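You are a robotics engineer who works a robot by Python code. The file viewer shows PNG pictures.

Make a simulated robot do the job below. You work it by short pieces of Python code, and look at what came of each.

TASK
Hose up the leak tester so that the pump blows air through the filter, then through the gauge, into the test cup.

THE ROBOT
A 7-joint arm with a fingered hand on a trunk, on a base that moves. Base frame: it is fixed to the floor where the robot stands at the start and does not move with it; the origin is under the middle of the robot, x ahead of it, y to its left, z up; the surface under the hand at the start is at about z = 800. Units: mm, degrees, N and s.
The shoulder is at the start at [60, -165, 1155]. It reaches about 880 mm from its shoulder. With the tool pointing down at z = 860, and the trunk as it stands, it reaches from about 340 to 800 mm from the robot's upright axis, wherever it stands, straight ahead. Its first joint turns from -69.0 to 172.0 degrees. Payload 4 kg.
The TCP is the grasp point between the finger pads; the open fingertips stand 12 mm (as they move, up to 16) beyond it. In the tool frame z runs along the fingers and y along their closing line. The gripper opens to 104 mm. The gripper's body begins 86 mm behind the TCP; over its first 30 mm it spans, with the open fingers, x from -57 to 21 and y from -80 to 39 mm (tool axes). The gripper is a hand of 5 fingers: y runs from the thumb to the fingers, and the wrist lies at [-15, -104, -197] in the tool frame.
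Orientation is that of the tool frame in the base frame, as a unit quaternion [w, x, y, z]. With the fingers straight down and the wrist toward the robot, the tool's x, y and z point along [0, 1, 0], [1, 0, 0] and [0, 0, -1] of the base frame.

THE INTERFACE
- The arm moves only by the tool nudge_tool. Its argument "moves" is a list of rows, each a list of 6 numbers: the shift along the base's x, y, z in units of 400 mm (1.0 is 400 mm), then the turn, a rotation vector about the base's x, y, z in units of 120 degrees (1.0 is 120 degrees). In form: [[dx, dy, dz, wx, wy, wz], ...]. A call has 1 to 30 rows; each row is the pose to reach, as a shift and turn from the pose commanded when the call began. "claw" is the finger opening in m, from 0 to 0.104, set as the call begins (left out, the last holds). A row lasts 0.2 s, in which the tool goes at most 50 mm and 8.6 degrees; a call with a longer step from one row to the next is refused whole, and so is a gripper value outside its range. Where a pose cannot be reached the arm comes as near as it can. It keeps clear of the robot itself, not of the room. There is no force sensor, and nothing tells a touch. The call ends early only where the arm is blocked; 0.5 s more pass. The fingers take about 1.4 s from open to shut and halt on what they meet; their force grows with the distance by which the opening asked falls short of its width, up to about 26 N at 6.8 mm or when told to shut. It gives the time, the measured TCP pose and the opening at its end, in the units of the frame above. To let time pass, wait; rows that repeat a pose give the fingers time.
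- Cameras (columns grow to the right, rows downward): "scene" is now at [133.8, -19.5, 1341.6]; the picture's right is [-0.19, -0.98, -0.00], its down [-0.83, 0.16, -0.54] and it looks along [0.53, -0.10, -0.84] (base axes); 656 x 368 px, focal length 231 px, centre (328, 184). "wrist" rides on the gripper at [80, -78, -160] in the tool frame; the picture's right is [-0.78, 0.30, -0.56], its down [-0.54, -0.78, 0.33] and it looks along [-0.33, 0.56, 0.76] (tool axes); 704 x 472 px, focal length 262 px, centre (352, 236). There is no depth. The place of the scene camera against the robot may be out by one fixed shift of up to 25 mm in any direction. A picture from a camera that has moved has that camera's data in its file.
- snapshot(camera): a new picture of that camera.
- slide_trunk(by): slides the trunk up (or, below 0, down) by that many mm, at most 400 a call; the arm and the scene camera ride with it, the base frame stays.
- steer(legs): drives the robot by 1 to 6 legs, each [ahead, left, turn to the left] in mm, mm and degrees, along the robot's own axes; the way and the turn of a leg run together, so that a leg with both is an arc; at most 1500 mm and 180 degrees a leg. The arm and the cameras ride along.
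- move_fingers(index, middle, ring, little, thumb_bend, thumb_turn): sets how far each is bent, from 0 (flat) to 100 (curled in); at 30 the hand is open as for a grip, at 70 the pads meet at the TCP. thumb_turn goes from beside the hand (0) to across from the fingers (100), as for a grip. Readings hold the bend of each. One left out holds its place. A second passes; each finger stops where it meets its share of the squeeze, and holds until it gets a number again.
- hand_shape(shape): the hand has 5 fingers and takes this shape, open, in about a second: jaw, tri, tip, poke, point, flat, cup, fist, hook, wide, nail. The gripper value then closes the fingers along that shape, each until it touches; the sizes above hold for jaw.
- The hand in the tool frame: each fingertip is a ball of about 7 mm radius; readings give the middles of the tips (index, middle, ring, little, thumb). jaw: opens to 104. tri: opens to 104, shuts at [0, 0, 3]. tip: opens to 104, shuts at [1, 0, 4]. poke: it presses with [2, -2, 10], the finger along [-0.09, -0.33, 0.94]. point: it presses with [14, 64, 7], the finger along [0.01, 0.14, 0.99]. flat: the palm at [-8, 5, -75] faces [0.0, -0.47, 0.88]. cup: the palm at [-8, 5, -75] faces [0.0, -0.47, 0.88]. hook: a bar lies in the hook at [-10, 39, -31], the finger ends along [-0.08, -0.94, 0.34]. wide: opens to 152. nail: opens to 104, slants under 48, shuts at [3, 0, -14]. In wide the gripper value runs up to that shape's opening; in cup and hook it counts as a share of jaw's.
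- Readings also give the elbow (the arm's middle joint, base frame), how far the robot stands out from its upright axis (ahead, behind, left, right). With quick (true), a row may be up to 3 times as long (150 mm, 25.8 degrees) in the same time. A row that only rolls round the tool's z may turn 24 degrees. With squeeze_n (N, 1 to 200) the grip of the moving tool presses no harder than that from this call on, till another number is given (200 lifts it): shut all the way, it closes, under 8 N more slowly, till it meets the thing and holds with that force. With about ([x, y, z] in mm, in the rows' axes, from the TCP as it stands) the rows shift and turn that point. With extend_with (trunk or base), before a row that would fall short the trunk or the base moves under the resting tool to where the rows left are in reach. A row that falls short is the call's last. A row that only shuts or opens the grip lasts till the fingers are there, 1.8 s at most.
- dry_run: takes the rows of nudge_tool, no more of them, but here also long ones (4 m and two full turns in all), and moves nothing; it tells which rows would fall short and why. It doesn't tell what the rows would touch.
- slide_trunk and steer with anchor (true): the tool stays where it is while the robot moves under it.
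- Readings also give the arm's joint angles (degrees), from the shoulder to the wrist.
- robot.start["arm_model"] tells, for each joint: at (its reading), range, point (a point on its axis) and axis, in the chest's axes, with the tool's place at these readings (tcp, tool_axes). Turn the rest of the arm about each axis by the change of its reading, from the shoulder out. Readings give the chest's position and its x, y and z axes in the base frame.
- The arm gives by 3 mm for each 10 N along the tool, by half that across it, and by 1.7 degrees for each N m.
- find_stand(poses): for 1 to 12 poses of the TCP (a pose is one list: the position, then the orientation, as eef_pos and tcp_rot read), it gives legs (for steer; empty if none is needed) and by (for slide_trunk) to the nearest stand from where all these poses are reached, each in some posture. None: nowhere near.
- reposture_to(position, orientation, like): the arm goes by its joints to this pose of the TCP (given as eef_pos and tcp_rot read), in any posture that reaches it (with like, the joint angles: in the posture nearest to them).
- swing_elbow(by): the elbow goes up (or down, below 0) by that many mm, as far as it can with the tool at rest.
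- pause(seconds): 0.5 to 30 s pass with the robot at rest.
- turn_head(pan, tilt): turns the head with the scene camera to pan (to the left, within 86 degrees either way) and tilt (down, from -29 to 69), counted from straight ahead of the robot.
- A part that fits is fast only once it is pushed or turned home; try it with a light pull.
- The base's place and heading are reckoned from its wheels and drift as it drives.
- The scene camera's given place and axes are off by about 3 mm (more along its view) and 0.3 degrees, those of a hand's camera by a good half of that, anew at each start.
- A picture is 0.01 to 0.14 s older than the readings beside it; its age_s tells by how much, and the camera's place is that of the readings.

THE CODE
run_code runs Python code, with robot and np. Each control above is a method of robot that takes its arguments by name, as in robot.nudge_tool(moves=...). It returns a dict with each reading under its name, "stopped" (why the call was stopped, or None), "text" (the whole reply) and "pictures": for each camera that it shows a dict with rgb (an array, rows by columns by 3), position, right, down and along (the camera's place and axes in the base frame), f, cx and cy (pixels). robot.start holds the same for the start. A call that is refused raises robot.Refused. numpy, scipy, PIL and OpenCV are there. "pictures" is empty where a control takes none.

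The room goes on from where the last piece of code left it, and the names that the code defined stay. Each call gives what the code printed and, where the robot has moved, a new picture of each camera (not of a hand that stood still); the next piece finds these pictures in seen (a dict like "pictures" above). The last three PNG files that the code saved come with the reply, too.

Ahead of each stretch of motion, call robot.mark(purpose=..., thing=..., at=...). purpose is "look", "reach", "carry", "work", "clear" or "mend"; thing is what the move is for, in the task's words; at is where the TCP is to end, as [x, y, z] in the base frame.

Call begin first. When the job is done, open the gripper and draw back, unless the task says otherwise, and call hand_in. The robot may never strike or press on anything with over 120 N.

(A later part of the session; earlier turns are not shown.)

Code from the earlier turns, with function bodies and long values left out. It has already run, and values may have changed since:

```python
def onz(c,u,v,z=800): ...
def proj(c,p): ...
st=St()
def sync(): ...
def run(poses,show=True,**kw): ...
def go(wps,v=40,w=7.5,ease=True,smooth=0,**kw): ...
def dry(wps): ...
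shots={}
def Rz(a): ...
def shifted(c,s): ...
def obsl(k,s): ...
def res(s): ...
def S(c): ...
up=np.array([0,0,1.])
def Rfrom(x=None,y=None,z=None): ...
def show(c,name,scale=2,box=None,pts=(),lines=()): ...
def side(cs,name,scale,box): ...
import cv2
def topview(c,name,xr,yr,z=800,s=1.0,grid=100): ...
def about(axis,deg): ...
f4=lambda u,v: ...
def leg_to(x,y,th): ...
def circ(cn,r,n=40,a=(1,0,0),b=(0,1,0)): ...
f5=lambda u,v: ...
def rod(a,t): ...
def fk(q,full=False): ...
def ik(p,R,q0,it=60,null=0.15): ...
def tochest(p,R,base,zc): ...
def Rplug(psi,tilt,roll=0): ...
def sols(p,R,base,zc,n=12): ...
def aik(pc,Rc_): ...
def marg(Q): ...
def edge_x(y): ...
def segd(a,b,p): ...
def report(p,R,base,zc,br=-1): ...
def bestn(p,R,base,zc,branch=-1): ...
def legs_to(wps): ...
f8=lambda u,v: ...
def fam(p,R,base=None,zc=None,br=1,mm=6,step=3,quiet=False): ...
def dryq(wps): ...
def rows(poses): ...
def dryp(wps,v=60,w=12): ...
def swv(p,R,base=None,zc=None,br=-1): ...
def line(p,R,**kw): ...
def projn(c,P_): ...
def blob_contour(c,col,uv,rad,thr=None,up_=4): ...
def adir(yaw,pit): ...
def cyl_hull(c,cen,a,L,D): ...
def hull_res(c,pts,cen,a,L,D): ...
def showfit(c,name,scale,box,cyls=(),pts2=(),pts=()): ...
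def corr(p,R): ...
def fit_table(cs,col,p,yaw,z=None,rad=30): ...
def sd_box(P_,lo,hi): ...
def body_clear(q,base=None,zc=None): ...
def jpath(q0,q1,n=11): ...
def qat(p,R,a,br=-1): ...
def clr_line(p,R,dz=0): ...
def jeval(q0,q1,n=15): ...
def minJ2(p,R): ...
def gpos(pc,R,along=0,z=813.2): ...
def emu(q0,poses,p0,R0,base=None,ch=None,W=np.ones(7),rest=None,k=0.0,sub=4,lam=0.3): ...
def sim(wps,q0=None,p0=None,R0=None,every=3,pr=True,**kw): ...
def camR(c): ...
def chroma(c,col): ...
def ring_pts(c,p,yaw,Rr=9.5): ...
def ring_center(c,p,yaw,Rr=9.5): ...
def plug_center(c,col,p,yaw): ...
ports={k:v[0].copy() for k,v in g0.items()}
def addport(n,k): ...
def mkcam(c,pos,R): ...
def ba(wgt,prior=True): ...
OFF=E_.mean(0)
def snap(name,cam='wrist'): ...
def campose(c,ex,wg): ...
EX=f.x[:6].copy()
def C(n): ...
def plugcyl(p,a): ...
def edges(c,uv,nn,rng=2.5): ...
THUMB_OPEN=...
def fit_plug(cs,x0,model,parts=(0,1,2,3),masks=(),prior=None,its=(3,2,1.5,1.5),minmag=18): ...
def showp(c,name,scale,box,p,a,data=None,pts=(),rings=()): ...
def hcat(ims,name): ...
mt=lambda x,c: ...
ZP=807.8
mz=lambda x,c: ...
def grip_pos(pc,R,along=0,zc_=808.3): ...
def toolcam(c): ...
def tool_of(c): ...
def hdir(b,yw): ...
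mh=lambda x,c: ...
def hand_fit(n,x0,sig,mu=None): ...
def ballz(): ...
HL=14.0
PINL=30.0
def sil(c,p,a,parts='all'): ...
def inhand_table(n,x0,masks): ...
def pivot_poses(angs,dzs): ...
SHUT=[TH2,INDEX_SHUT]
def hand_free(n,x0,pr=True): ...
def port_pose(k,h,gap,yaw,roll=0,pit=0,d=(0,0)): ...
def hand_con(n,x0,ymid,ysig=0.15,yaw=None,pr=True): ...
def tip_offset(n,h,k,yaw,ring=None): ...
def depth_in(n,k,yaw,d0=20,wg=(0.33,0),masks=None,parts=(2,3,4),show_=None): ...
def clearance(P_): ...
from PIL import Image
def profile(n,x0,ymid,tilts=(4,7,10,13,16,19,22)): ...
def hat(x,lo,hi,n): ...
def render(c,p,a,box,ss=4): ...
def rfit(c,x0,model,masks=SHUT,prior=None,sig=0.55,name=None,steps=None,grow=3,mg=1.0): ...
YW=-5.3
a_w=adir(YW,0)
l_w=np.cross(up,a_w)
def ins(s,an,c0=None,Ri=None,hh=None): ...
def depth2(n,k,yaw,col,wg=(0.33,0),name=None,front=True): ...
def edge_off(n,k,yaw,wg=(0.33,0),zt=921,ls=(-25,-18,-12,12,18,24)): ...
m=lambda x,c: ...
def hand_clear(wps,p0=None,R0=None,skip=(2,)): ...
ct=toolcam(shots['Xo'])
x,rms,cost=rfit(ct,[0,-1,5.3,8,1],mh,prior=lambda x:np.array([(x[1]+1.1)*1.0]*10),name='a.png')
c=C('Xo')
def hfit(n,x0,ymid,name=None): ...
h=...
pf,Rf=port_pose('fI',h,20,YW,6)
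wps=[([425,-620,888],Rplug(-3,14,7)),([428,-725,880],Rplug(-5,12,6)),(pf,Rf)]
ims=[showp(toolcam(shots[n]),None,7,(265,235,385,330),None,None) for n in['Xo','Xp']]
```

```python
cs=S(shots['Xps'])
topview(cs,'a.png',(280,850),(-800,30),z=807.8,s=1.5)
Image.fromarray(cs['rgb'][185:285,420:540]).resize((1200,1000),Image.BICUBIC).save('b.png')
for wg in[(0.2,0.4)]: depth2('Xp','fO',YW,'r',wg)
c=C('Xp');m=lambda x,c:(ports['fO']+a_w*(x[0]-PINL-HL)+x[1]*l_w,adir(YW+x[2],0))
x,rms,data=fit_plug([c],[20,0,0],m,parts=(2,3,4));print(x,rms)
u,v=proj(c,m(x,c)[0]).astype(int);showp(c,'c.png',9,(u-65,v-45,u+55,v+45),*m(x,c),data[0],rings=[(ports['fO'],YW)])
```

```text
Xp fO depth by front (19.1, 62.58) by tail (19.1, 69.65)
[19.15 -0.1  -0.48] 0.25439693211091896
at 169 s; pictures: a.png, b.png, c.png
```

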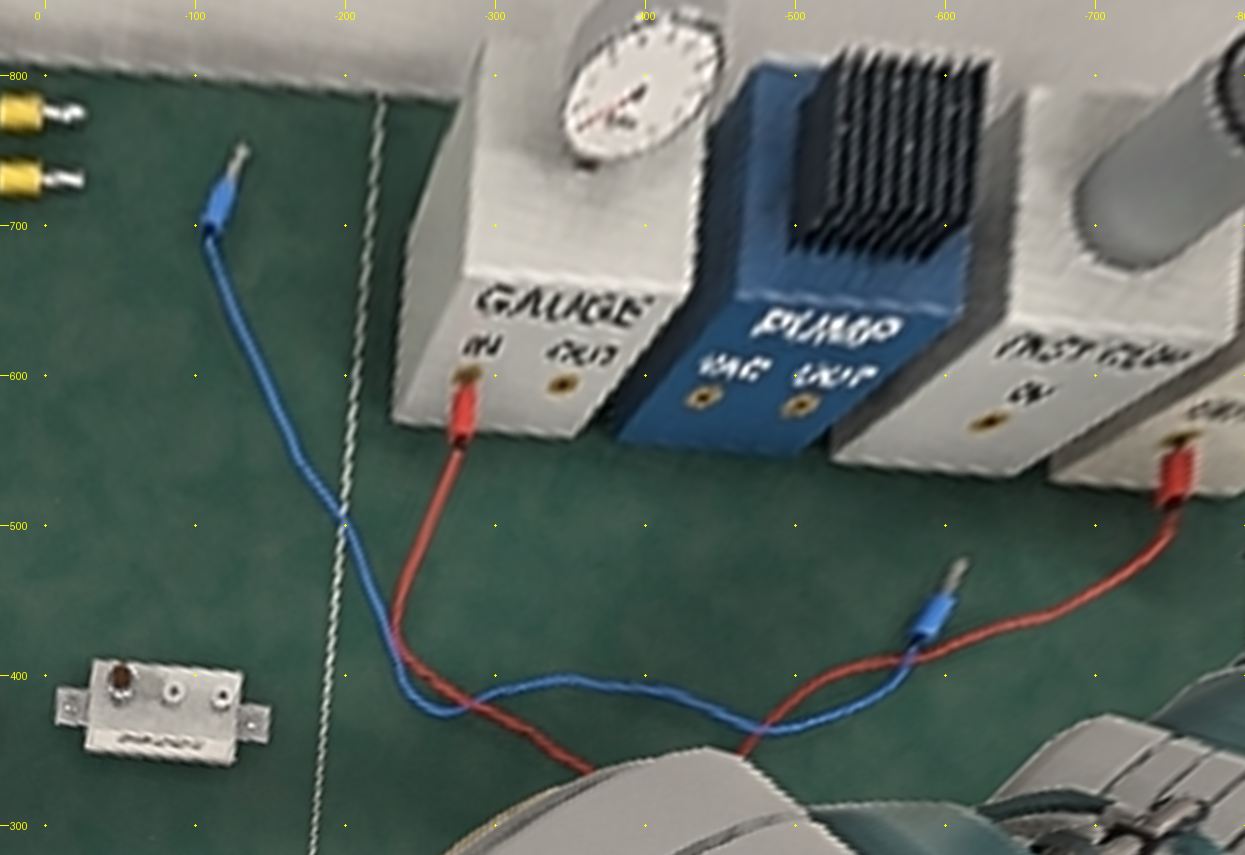

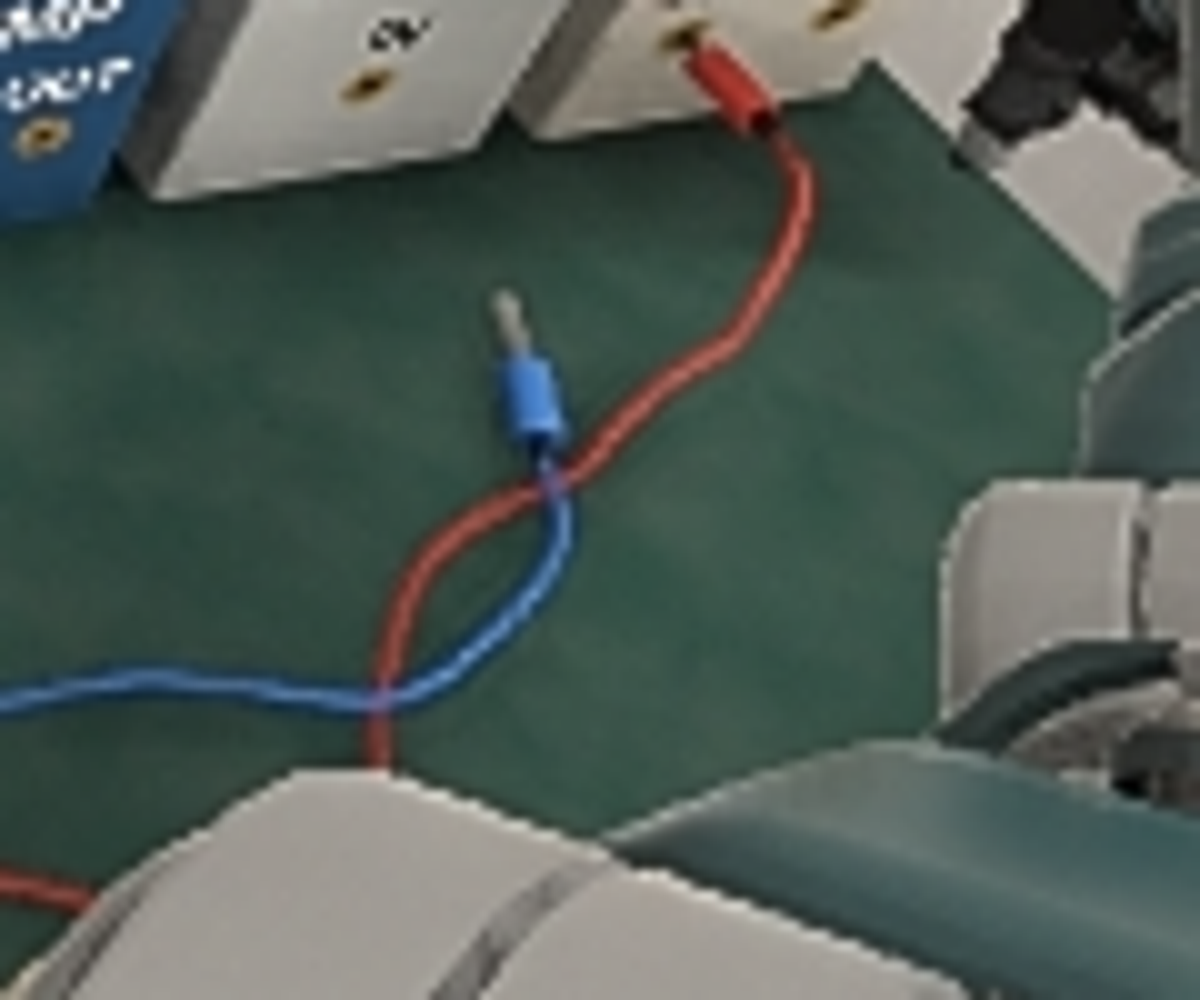

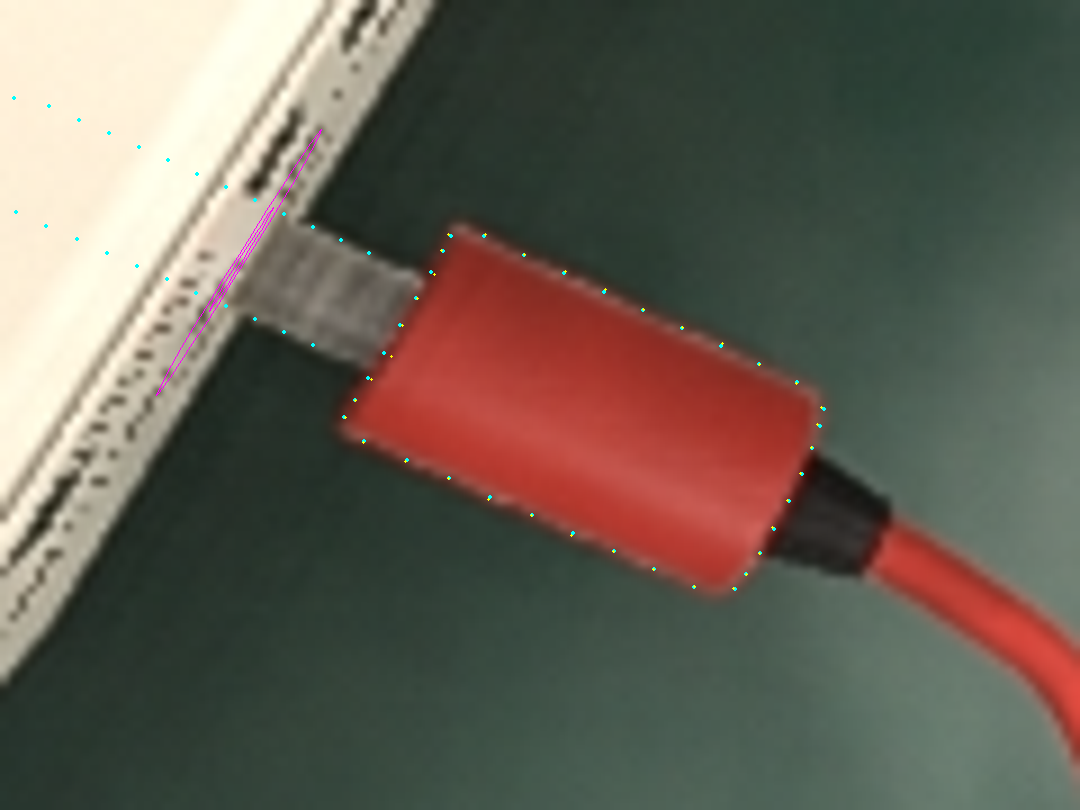

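```python
RA=Rplug(-28,10);gA=grip_pos([438,-590,ZP],RA,0,808.1)
wps=[([440,-730,882],Rplug(-10,10,4)),([430,-640,875],Rplug(-22,10,1)),(gA+[-4,2,26],RA)]
hand_clear(wps+[(gA,RA)]);sim(wps+[(gA,RA)])
robot.mark(purpose='mend',thing='blue hose plug that slipped',at=[float(v) for v in gA])
go(wps,v=36,smooth=1,claw=0.025)
snap('Xq');c=C('Xq');best=None
for dx,dy,y0 in[(0,0,-28),(2,-2,-25),(-2,2,-31),(2,2,-28),(-2,-2,-28)]:
    x,rms,data=fit_plug([c],[438+dx,-590+dy,y0],mz,masks=[THUMB_OPEN],its=(5,3,2,1.5,1.5));print(x,round(rms,2),data[0][3].sum())
    if best is None or rms<best[1]: best=(x,rms,data)
xb,rms,data=best
u,v=proj(c,mz(xb,c)[0]).astype(int);showp(c,'a.png',8,(u-60,v-55,u+75,v+55),*mz(xb,c),data[0])
```

```text
hand clear: boxes 39 (part (80, -78, -160) at [ 436 -590  811]); tops 23 (part (85, -88, -178) at [ 436 -590  811])
7 rows; end [-21  29  59  87  -5 -93  94] min margin 20 joint 6 row 6 arm clear 79 body -1 [1, 2] min|J6| 70 maxJ2 49
t 171.4 pos [ 432.2 -589.8  838.8] err [ 0.37 -1.82  1.31] rot err [-0.07  0.21  0.11] gap 25.1 stopped None q [-22.4, 29.6, 60.8, 91.8, -3.8, -97.1, 93.1] elbow [148.3, -345.2, 973.8]
[ 437.6  -589.63  -29.36] 0.48 58
[ 437.6  -589.63  -29.36] 0.48 58
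[ 437.6  -589.63  -29.36] 0.48 58
[ 437.6  -589.63  -29.36] 0.48 58
[ 437.6  -589.63  -29.37] 0.48 58
at 171 s; pictures: scene, wrist, a.png
```

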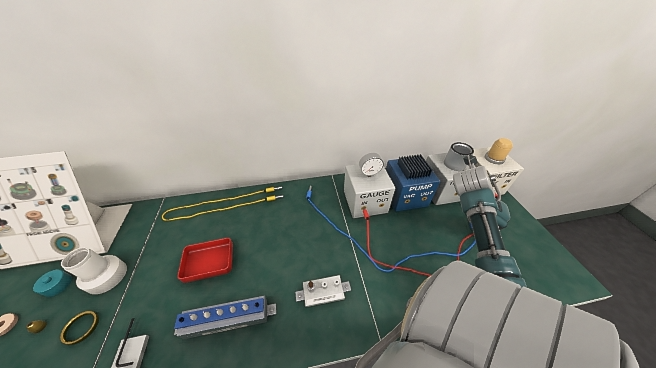

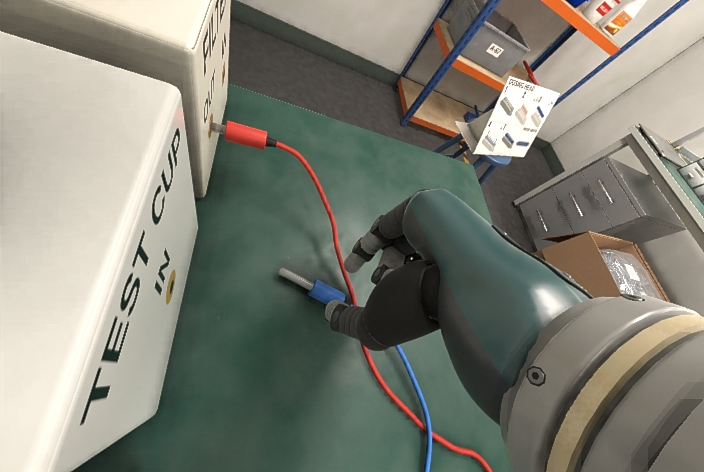

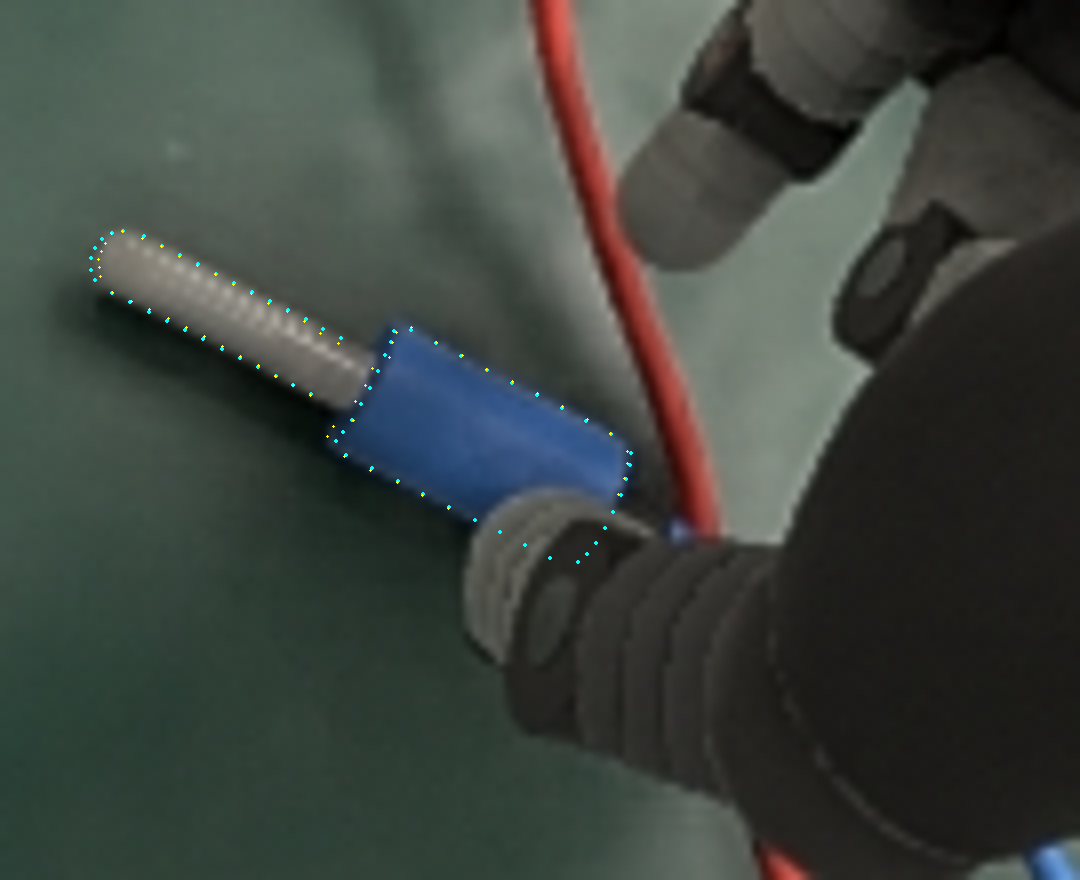

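```python
a_=adir(xb[2],0);l_=np.cross(up,a_)
for zz in(804,810):
  for q in[(560,60),(590,180),(640,300),(680,420),(705,520)]:
    P_=onz(c,u-60+q[0]/8,v-55+q[1]/8,zz);d=P_-np.r_[xb[:2],zz];print(zz,round(d@a_,1),round(d@l_,1))
for n in['We','Wf','Wg','Wi','Wj','Wl','Wm','Wn','Wv','Xm','Xq']:
    s=shots[n];R=s['cR'];print(n,'tilt',round(np.degrees(np.arcsin(R.apply([1,0,0])[2]))),'cmd',s['cp'][2].round(1),'read',s['tp'][2],s['tips'][0],s['tips'][4])
```

```text
804 7.8 -47.5
804 -1.0 -35.4
804 -11.6 -25.0
804 -20.8 -14.3
804 -27.3 -5.3
810 8.9 -43.9
810 0.4 -32.1
810 -9.9 -22.0
810 -18.8 -11.7
810 -25.1 -2.9
We tilt 0 cmd 812.4 read 812.4 [ 1.2 10.2  3.4] [ -0.4 -12.3   3.1]
Wf tilt 35 cmd 811.0 read 811.7 [ 0.5 19.2  4.2] [  1.5 -20.6   3. ]
Wg tilt 35 cmd 811.0 read 812.1 [ 2.  10.7  3.1] [  1.4 -10.6   2.3]
Wi tilt 33 cmd 809.3 read 811.7 [ 0.6 18.5  4.5] [  1.6 -20.1   3.6]
Wj tilt 33 cmd 809.3 read 809.7 [ 0.8 11.1  1.9] [  1.6 -11.3   0.9]
Wl tilt 0 cmd 811.6 read 812.3 [ 0.6 19.2  4.1] [ -0.1 -20.    4. ]
Wm tilt 0 cmd 811.6 read 813.2 [ 0.9 13.3  3.9] [  0.2 -15.7   4. ]
Wn tilt 0 cmd 814.6 read 813.9 [ 1.2 10.9  4.4] [  0.7 -11.3   3.5]
Wv tilt 8 cmd 813.0 read 813.3 [1.2 8.3 4. ] [  0.4 -12.7   1.7]
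Xm tilt 8 cmd 811.5 read 812.0 [2.5 8.5 3.8] [ -4.  -11.7   1.9]
Xq tilt 10 cmd 837.5 read 838.8 [ 0.2 19.4  3.9] [  0.2 -20.4   2.9]
at 171 s; pictures: none, as the robot has not moved
```

```python
RA=Rplug(xb[2],10);gA=grip_pos(np.r_[xb[:2],ZP],RA,1.0,807.9);print(gA)
go([(gA+[0,0,8],RA),(gA,RA)],v=12,w=3)
run([(gA,RA)],claw=0,squeeze_n=14)
snap('Xr');print(st.r['fingertips'])
x,hA0,_=inhand_table('Xr',xb,SHUT)
showp(toolcam(shots['Xr']),'a.png',8,(275,240,385,330),*mh(hA0,0))
```

```text
[ 436.29 -590.06  811.29]
t 173.4 pos [ 437.1 -590.3  813.1] err [ 0.81 -0.24  1.81] rot err [0.13 0.13 0.43] gap 25.3 stopped None q [-20.4, 29.2, 59.2, 87.2, -5.3, -94.0, 95.0] elbow [156.7, -338.2, 969.4]
t 174.3 pos [ 436.6 -590.6  813.1] err [ 0.31 -0.54  1.81] rot err [0.05 0.27 0.42] gap 7.8 stopped None q [-20.4, 29.2, 59.2, 87.2, -5.3, -94.0, 95.0] elbow [153.9, -340.0, 966.9]
[[0.5, 11.5, 4.8], [-8.0, -2.6, -48.1], [-24.7, -7.4, -56.6], [-36.0, -8.8, -62.6], [-0.3, -13.5, 3.4]]
Xr bench [ 437.71 -589.79  -30.31] 0.61 | in hand [-0.12 -1.01  4.41  9.9   1.13] | by size [-1.42  0.25  7.49 10.13  1.54] 0.49
at 174 s; pictures: scene, wrist, a.png
```

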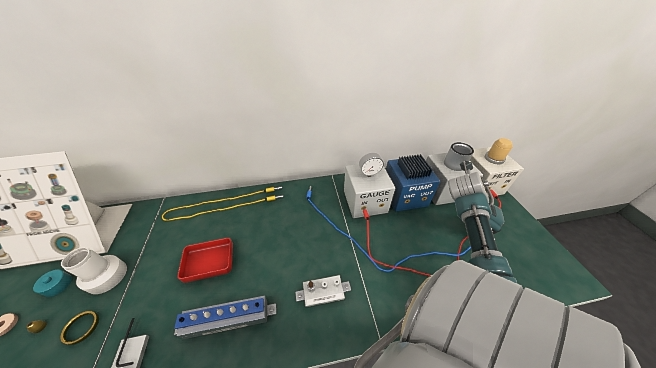

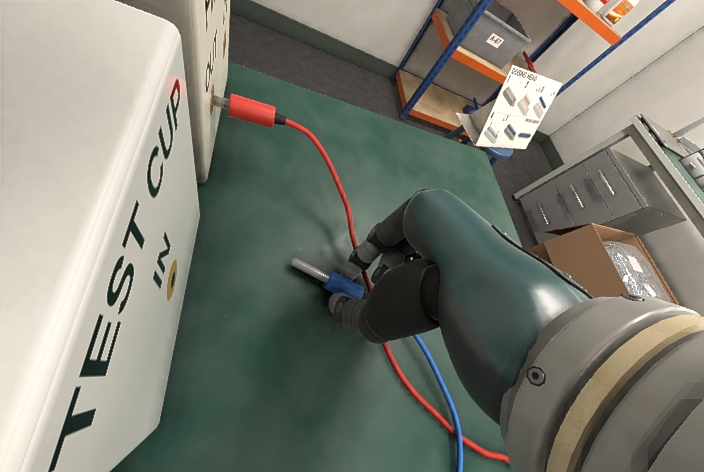

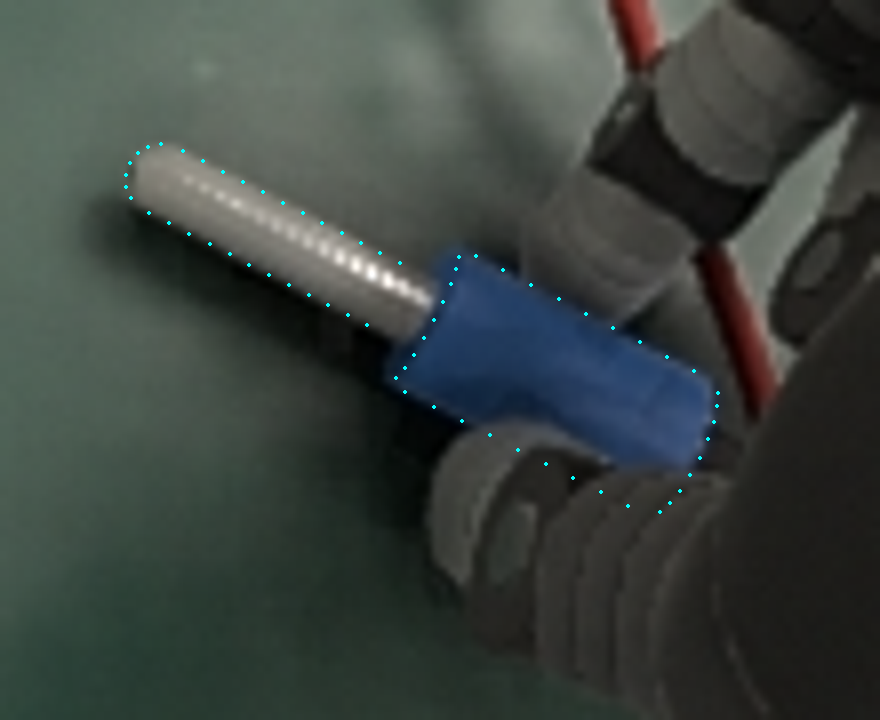

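```python
robot.mark(purpose='carry',thing='blue hose plug to filter IN',at=[460.,-761.,855.])
run([(gA+[0,0,z],RA) for z in(4,12,24,36)])
snap('Xs');print(st.r['fingertips'])
h1=hfit('Xr',hA0,-1.0);h2=hfit('Xs',hA0,-1.0)
ims=[showp(toolcam(shots[n]),None,7,(275,240,385,330),*mh(hA0,0)) for n in['Xr','Xs']];hcat(ims,'a.png')
```

```text
t 175.5 pos [ 437.8 -589.9  848.6] err [1.51 0.16 1.31] rot err [0.13 0.13 0.43] gap 8.6 stopped None q [-20.9, 30.6, 61.5, 91.5, -4.5, -99.0, 92.5] elbow [154.5, -347.0, 971.8]
[[0.1, 8.8, 4.0], [-8.6, -3.5, -57.3], [-25.3, -6.2, -63.4], [-35.7, -7.3, -68.4], [0.1, -12.7, 3.3]]
Xr [-0.13 -1.    4.79  8.9   1.15] 10.3 tip [43.33 -0.11 11.59]
Xs [ 0.41 -1.    3.37  8.19 -0.62] 10.3 tip [43.96 -1.47  9.63]
at 176 s; pictures: scene, wrist, a.png
```

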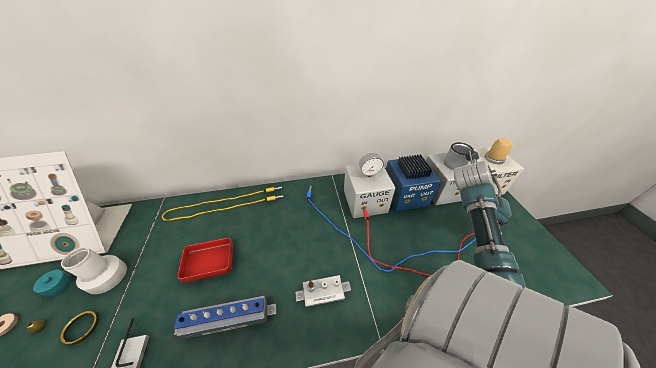

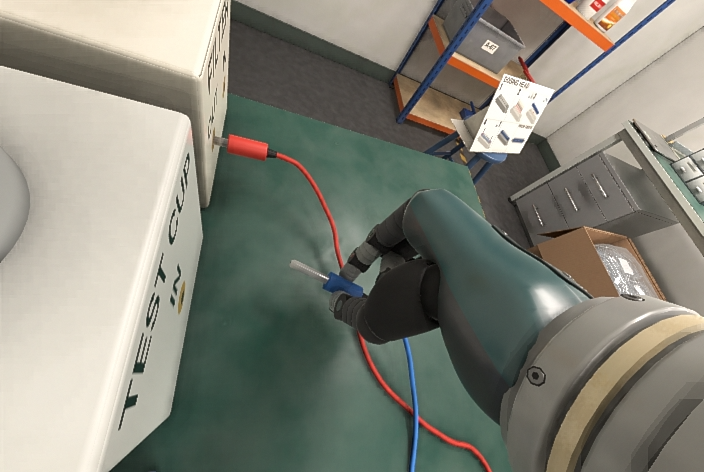

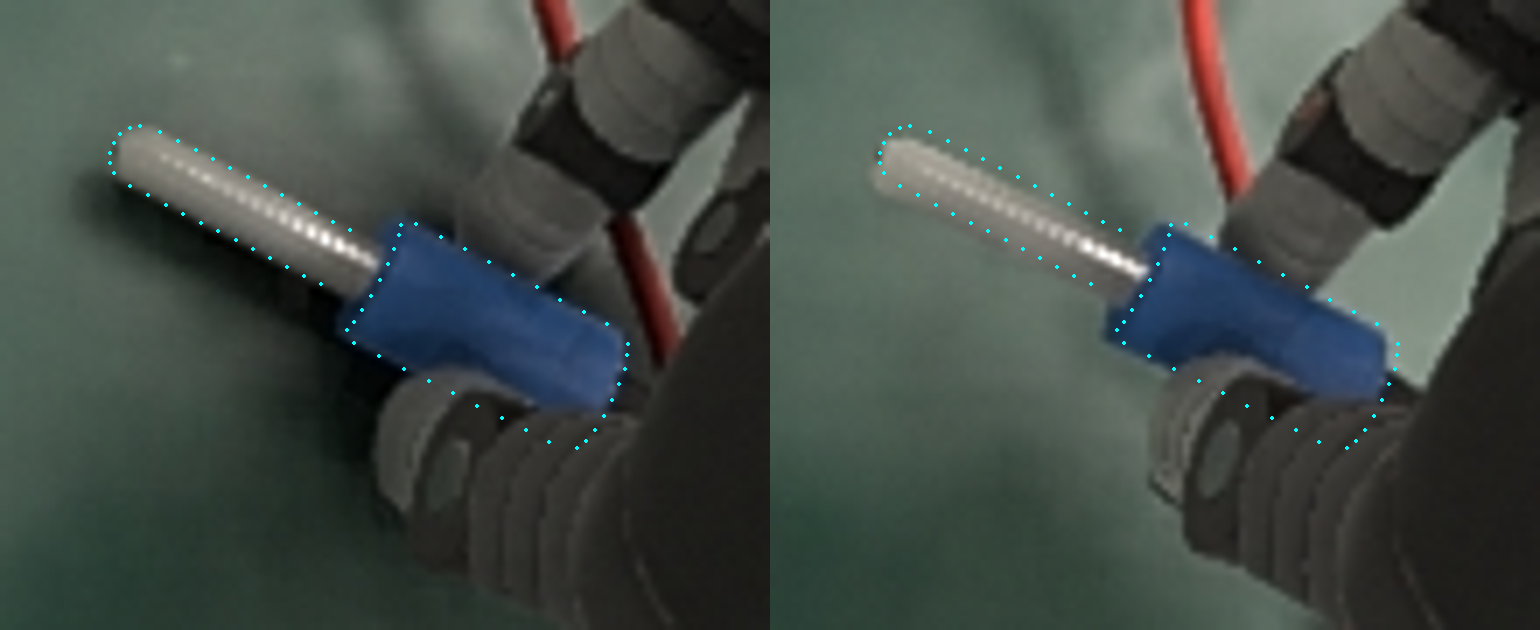

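```python
h=np.array([0.2,-1.2,4.0,9.5,0.0])
pf,Rf=port_pose('fI',h,20,YW,6)
wps=[([428,-635,876],Rplug(-18,10,3)),([428,-722,878],Rplug(-6,10,6)),(pf,Rf)]
hand_clear(wps)
go(wps,v=22,smooth=1.5)
snap('Xt');snap('Xts','scene');print(st.r['fingertips'])
h2=hfit('Xt',h,-1.2)
ims=[showp(toolcam(shots[n]),None,7,(265,235,385,330),*mh(hA0,0)) for n in['Xs','Xt']];hcat(ims,'b.png')
```

```text
hand clear: tops 35 (part (80, -78, -160) at [ 435 -595  851])
t 178.7 pos [ 458.4 -760.2  853. ] err [-0.1   0.83  0.17] rot err [-0.16 -0.11  0.14] gap 7.7 stopped None q [-26.9, 52.1, 74.3, 46.4, 19.6, -64.5, 55.5] elbow [209.6, -421.0, 1068.0]
[[11.9, 7.2, 3.7], [-7.8, -1.6, -58.3], [-25.4, -3.9, -66.0], [-36.7, -5.7, -71.8], [-2.1, -10.5, 2.4]]
Xt [  2.88  -1.2    4.14   0.02 -10.37] 5.6 tip [46.16 -9.12  4.16]
at 179 s; pictures: scene, wrist, b.png
```

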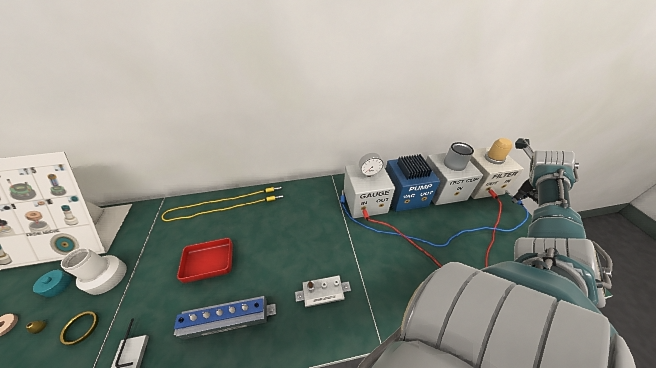

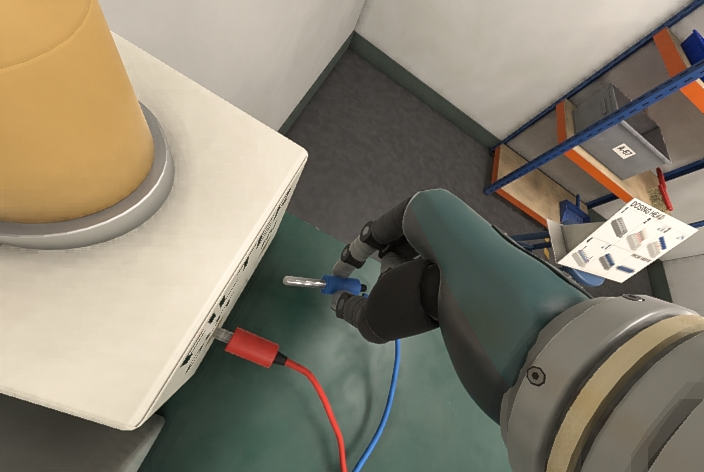

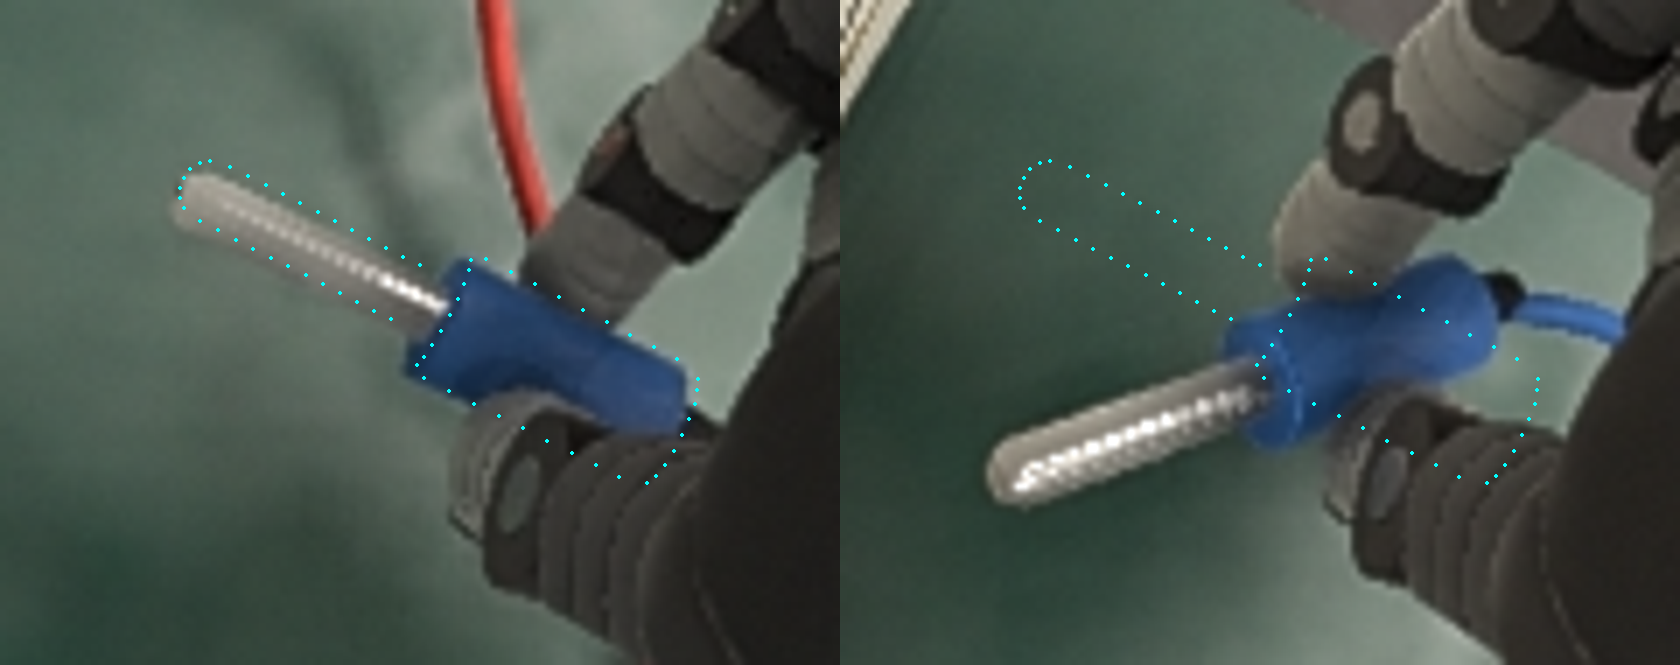

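```python
robot.mark(purpose='mend',thing='blue hose plug turned in the pinch',at=[float(v) for v in st.p])
run([(st.p.copy(),st.R)]*2,claw=0,squeeze_n=6)
snap('Xu');print(st.r['fingertips'],st.r['bend'])
ims=[showp(toolcam(shots[n]),None,7,(265,235,385,330),*mh(hA0,0)) for n in['Xt','Xu']];hcat(ims,'b.png')
topview(S(shots['Xts']),'a.png',(280,850),(-850,-20),z=807.8,s=1.5)
```

```text
t 179.8 pos [ 458.6 -760.5  853. ] err [0.1  0.53 0.17] rot err [-0.13  0.13 -0.08] gap 9.2 stopped None q [-26.8, 52.4, 74.2, 46.0, 19.6, -64.6, 55.4] elbow [210.5, -423.5, 1065.6]
[[0.9, 10.9, 4.4], [-8.0, -3.0, -55.1], [-25.1, -6.3, -63.8], [-36.0, -6.7, -67.8], [2.2, -14.3, 2.5]] [66.0, 98.0, 100.0, 100.0, 66.0, 100.0]
at 180 s; pictures: scene, wrist, b.png, a.png
```

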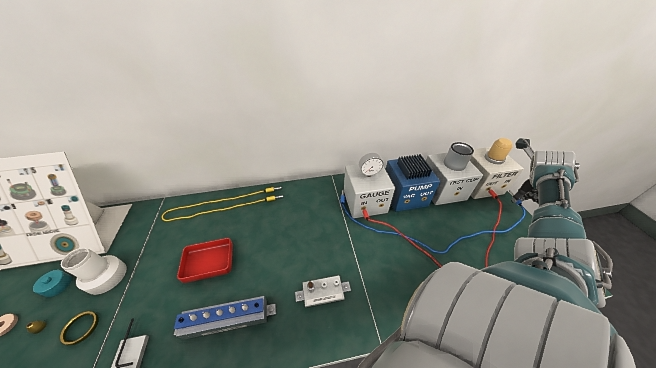

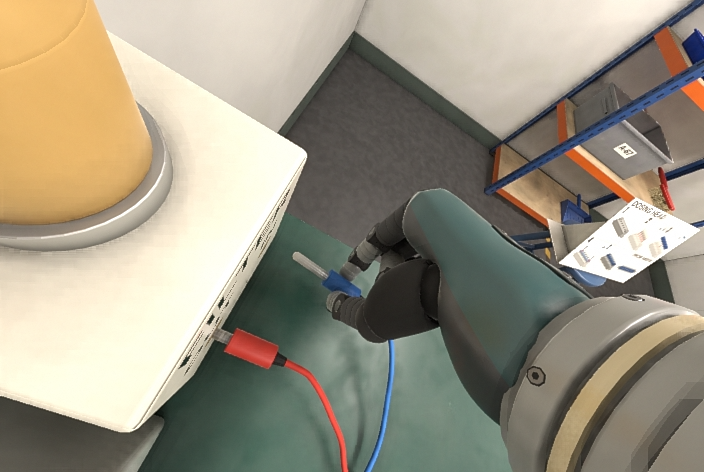

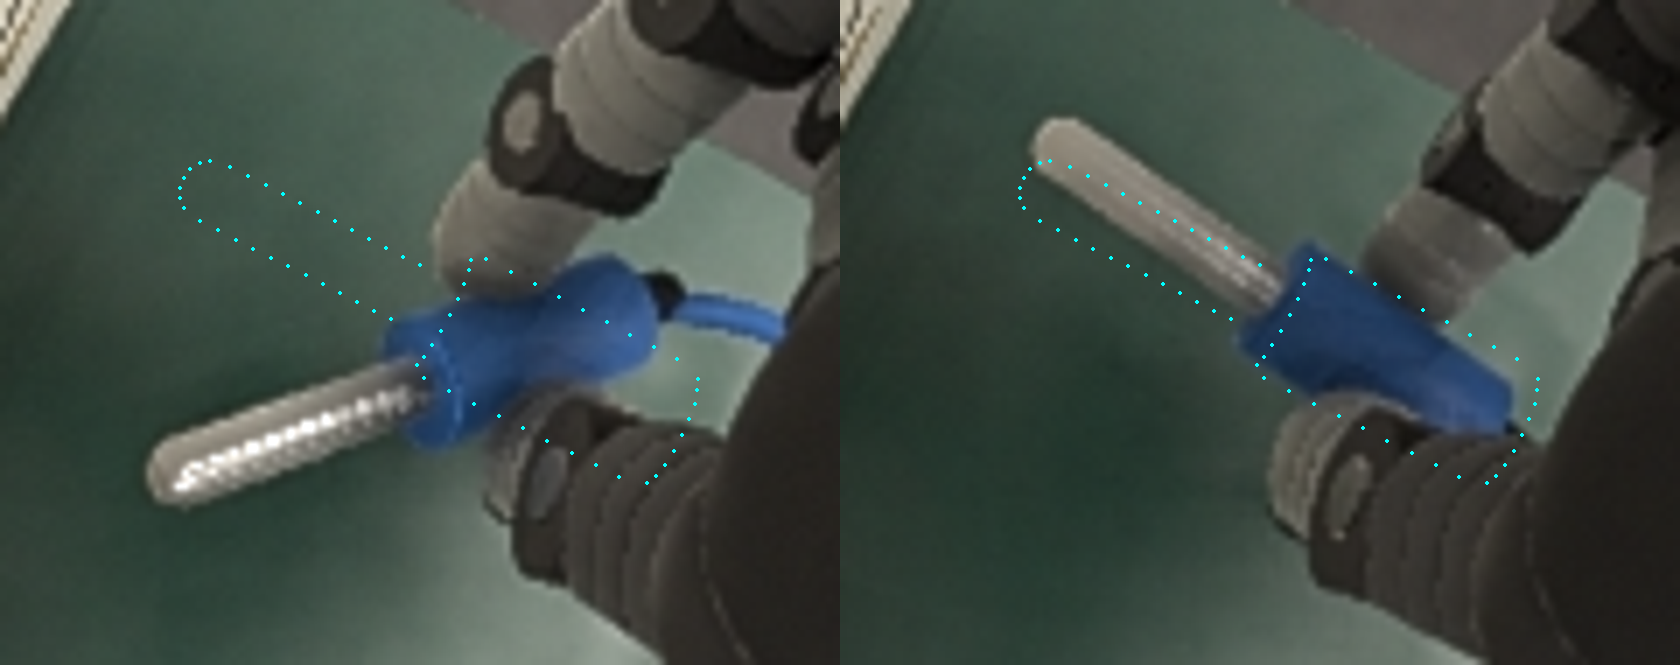

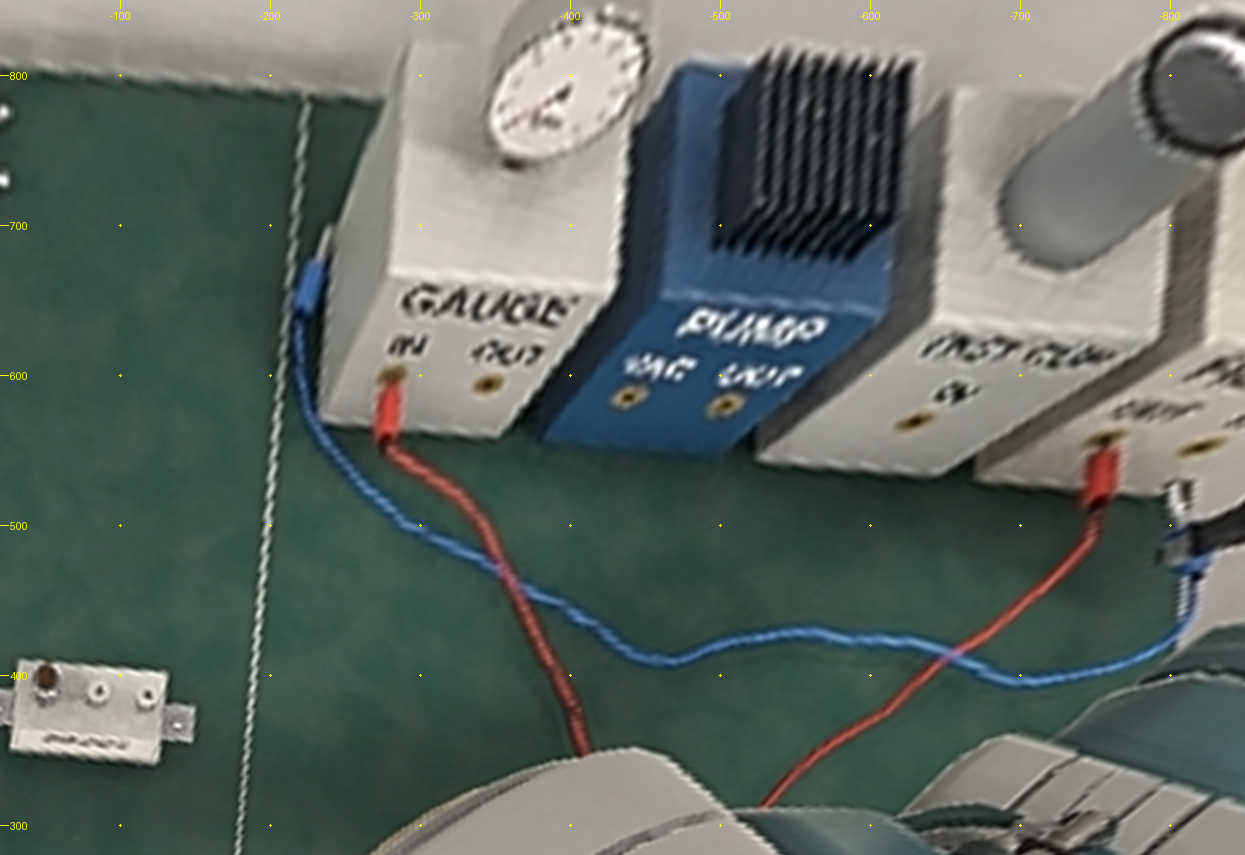

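```python
for ym in(-0.8,-1.4,-2.0):
    h2=hfit('Xu',[1.5,0,5,4,5],ym,name='a.png' if ym==-1.4 else None)
    print('   offset',*tip_offset('Xu',h2+[0,0,0,1.0,0.4],'fI',YW))
def tm(n0,n1,box,s=6):
    "shift of a picture patch between two wrist pictures"
    g=lambda n:cv2.resize(np.asarray(shots[n]['rgb']).astype('f4').mean(2),None,fx=6,fy=6,interpolation=cv2.INTER_CUBIC)
    a,b=g(n0),g(n1);x0,y0,x1,y1=[v*6 for v in box]
    r=cv2.matchTemplate(b[y0-s*6:y1+s*6,x0-s*6:x1+s*6],a[y0:y1,x0:x1],cv2.TM_CCOEFF_NORMED);j=np.unravel_index(r.argmax(),r.shape)
    return np.round((np.array(j[::-1])-s*6)/6,2),round(float(r.max()),2)
for n in['Xs','Xu','Xb','Xn','Wv','Wr']:
    print(n,'thumb',tm('Xr',n,(331,296,346,314)),'index',tm('Xr',n,(347,252,366,270)))
```

```text
Xu [ 1.37 -0.8   4.79  3.88  5.01] 6.8 tip [45.1   3.04  7.76]
   offset [19.64 -4.6   2.08] [-5.89  3.97]
Xu [ 1.26 -1.4   5.71  3.73  6.64] 6.6 tip [44.87  3.69  8.55]
   offset [19.74 -5.15  1.21] [-7.53  3.94]
Xu [ 1.44 -2.    4.55  6.12  7.88] 6.6 tip [44.78  4.03  9.19]
   offset [19.76 -5.43  0.53] [-8.52  1.46]
Xs thumb (array([ 0.17, -1.83]), 0.91) index (array([-0.83,  1.67]), 0.98)
Xu thumb (array([-1.67, -2.  ]), 0.88) index (array([-0.5 ,  0.17]), 0.94)
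Xb thumb (array([-0.5, -3. ]), 0.91) index (array([-1.  ,  2.17]), 0.95)
Xn thumb (array([-0.17, -3.83]), 0.81) index (array([-0.83,  1.83]), 0.68)
Wv thumb (array([ 1.17, -1.83]), 0.93) index (array([-0.83,  2.5 ]), 0.96)
Wr thumb (array([ 1.  , -5.17]), 0.86) index (array([-1.  , -0.33]), 0.95)
at 180 s; pictures: a.png
```

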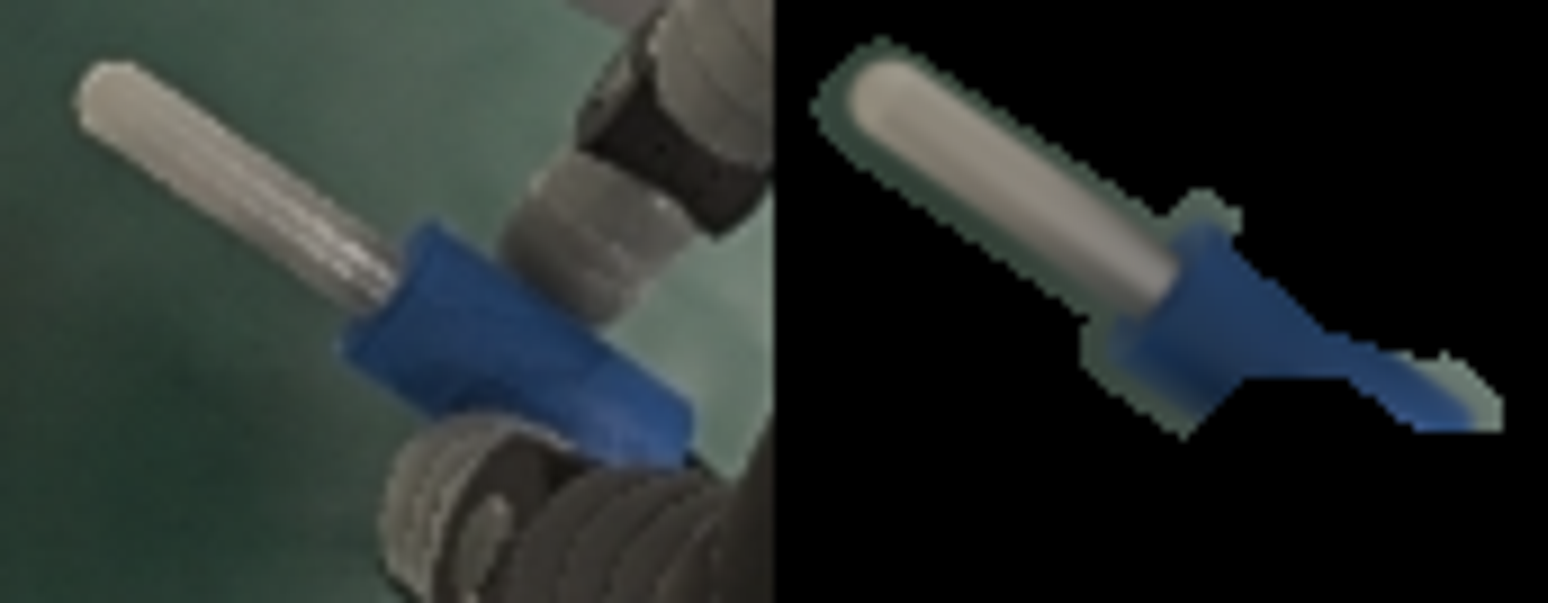

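```python
h=np.array([1.3,-0.85,4.7,4.5,5.2])
def port_pose2(k,h,gap,roll,off=OFF):
    p,R=port_pose(k,h,gap,YW,roll);return p+OFF-off,R
offs=np.mean([C(n)['position']-campose(shots[n],EX,(0,1))['position'] for n in['Xp','Xt','Xu']],0);print('extra offset',offs)
print([np.round(campose(shots[n],EX,(0.4,0))['position']-campose(shots[n],EX,(0,1))['position'],1) for n in['Xb','Xc','Xd','Xh','Xp','Xt','Xu']])
pf,Rf=port_pose2('fI',h,6,6)
hand_clear([(pf+a_w*16,Rf)],p0=pf,R0=Rf)
pe,Re=port_pose2('fI',np.array([1.3,-0.85,4.7,14,0]),-31,6)
print(dryp([(pf,Rf),(pe,Re)]));hand_clear([(pe-a_w*7,Re)],p0=pf+a_w*12,R0=Rf)
robot.mark(purpose='work',thing='blue hose plug into filter IN',at=[float(v) for v in pe-a_w*11])
go([(pf-a_w*5,Rf),(pf,Rf)],v=6,w=3)
snap('Xv');print(st.r['fingertips'])
print(*tip_offset('Xv',h,'fI',YW))
ims=[showp(toolcam(shots[n]),None,7,(275,235,385,330),*mh(h,0)) for n in['Xu','Xv']];hcat(ims,'a.png')
```

```text
extra offset [-0.04  0.77 -0.56]
[array([ 0.6, -0.7, -1.5]), array([ 2.1, -0.6, -1.3]), array([ 1.3,  0.3, -0.7]), array([ 0.7,  1.5, -0.7]), array([ 0.4,  1.1, -1.4]), array([-0.1,  1.9, -0.6]), array([-0.5,  1. , -0.8])]
hand clear: boxes 13 (part (4, 35, -15) at [ 488 -764  854]); tops 8 (part (80, -78, -160) at [ 488 -764  854])
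2 rows: every row is in reach
hand clear: boxes 6 (part (4, 35, -15) at [ 501 -765  853]); tops 11 (part (80, -78, -160) at [ 486 -763  853])
t 181.3 pos [ 473.2 -764.   855. ] err [ 1.46 -1.87  1.48] rot err [-0.22  0.24 -0.24] gap 7.3 stopped None q [-24.4, 57.2, 70.0, 38.7, 20.9, -63.1, 49.1] elbow [234.6, -428.4, 1085.3]
[[0.9, 10.9, 4.4], [-9.6, -3.4, -54.7], [-25.1, -6.0, -60.8], [-37.8, -6.6, -66.3], [1.2, -13.9, 2.8]]
[6.17 0.3  0.22] [-0.1  -0.11]
at 181 s; pictures: scene, wrist, a.png
```

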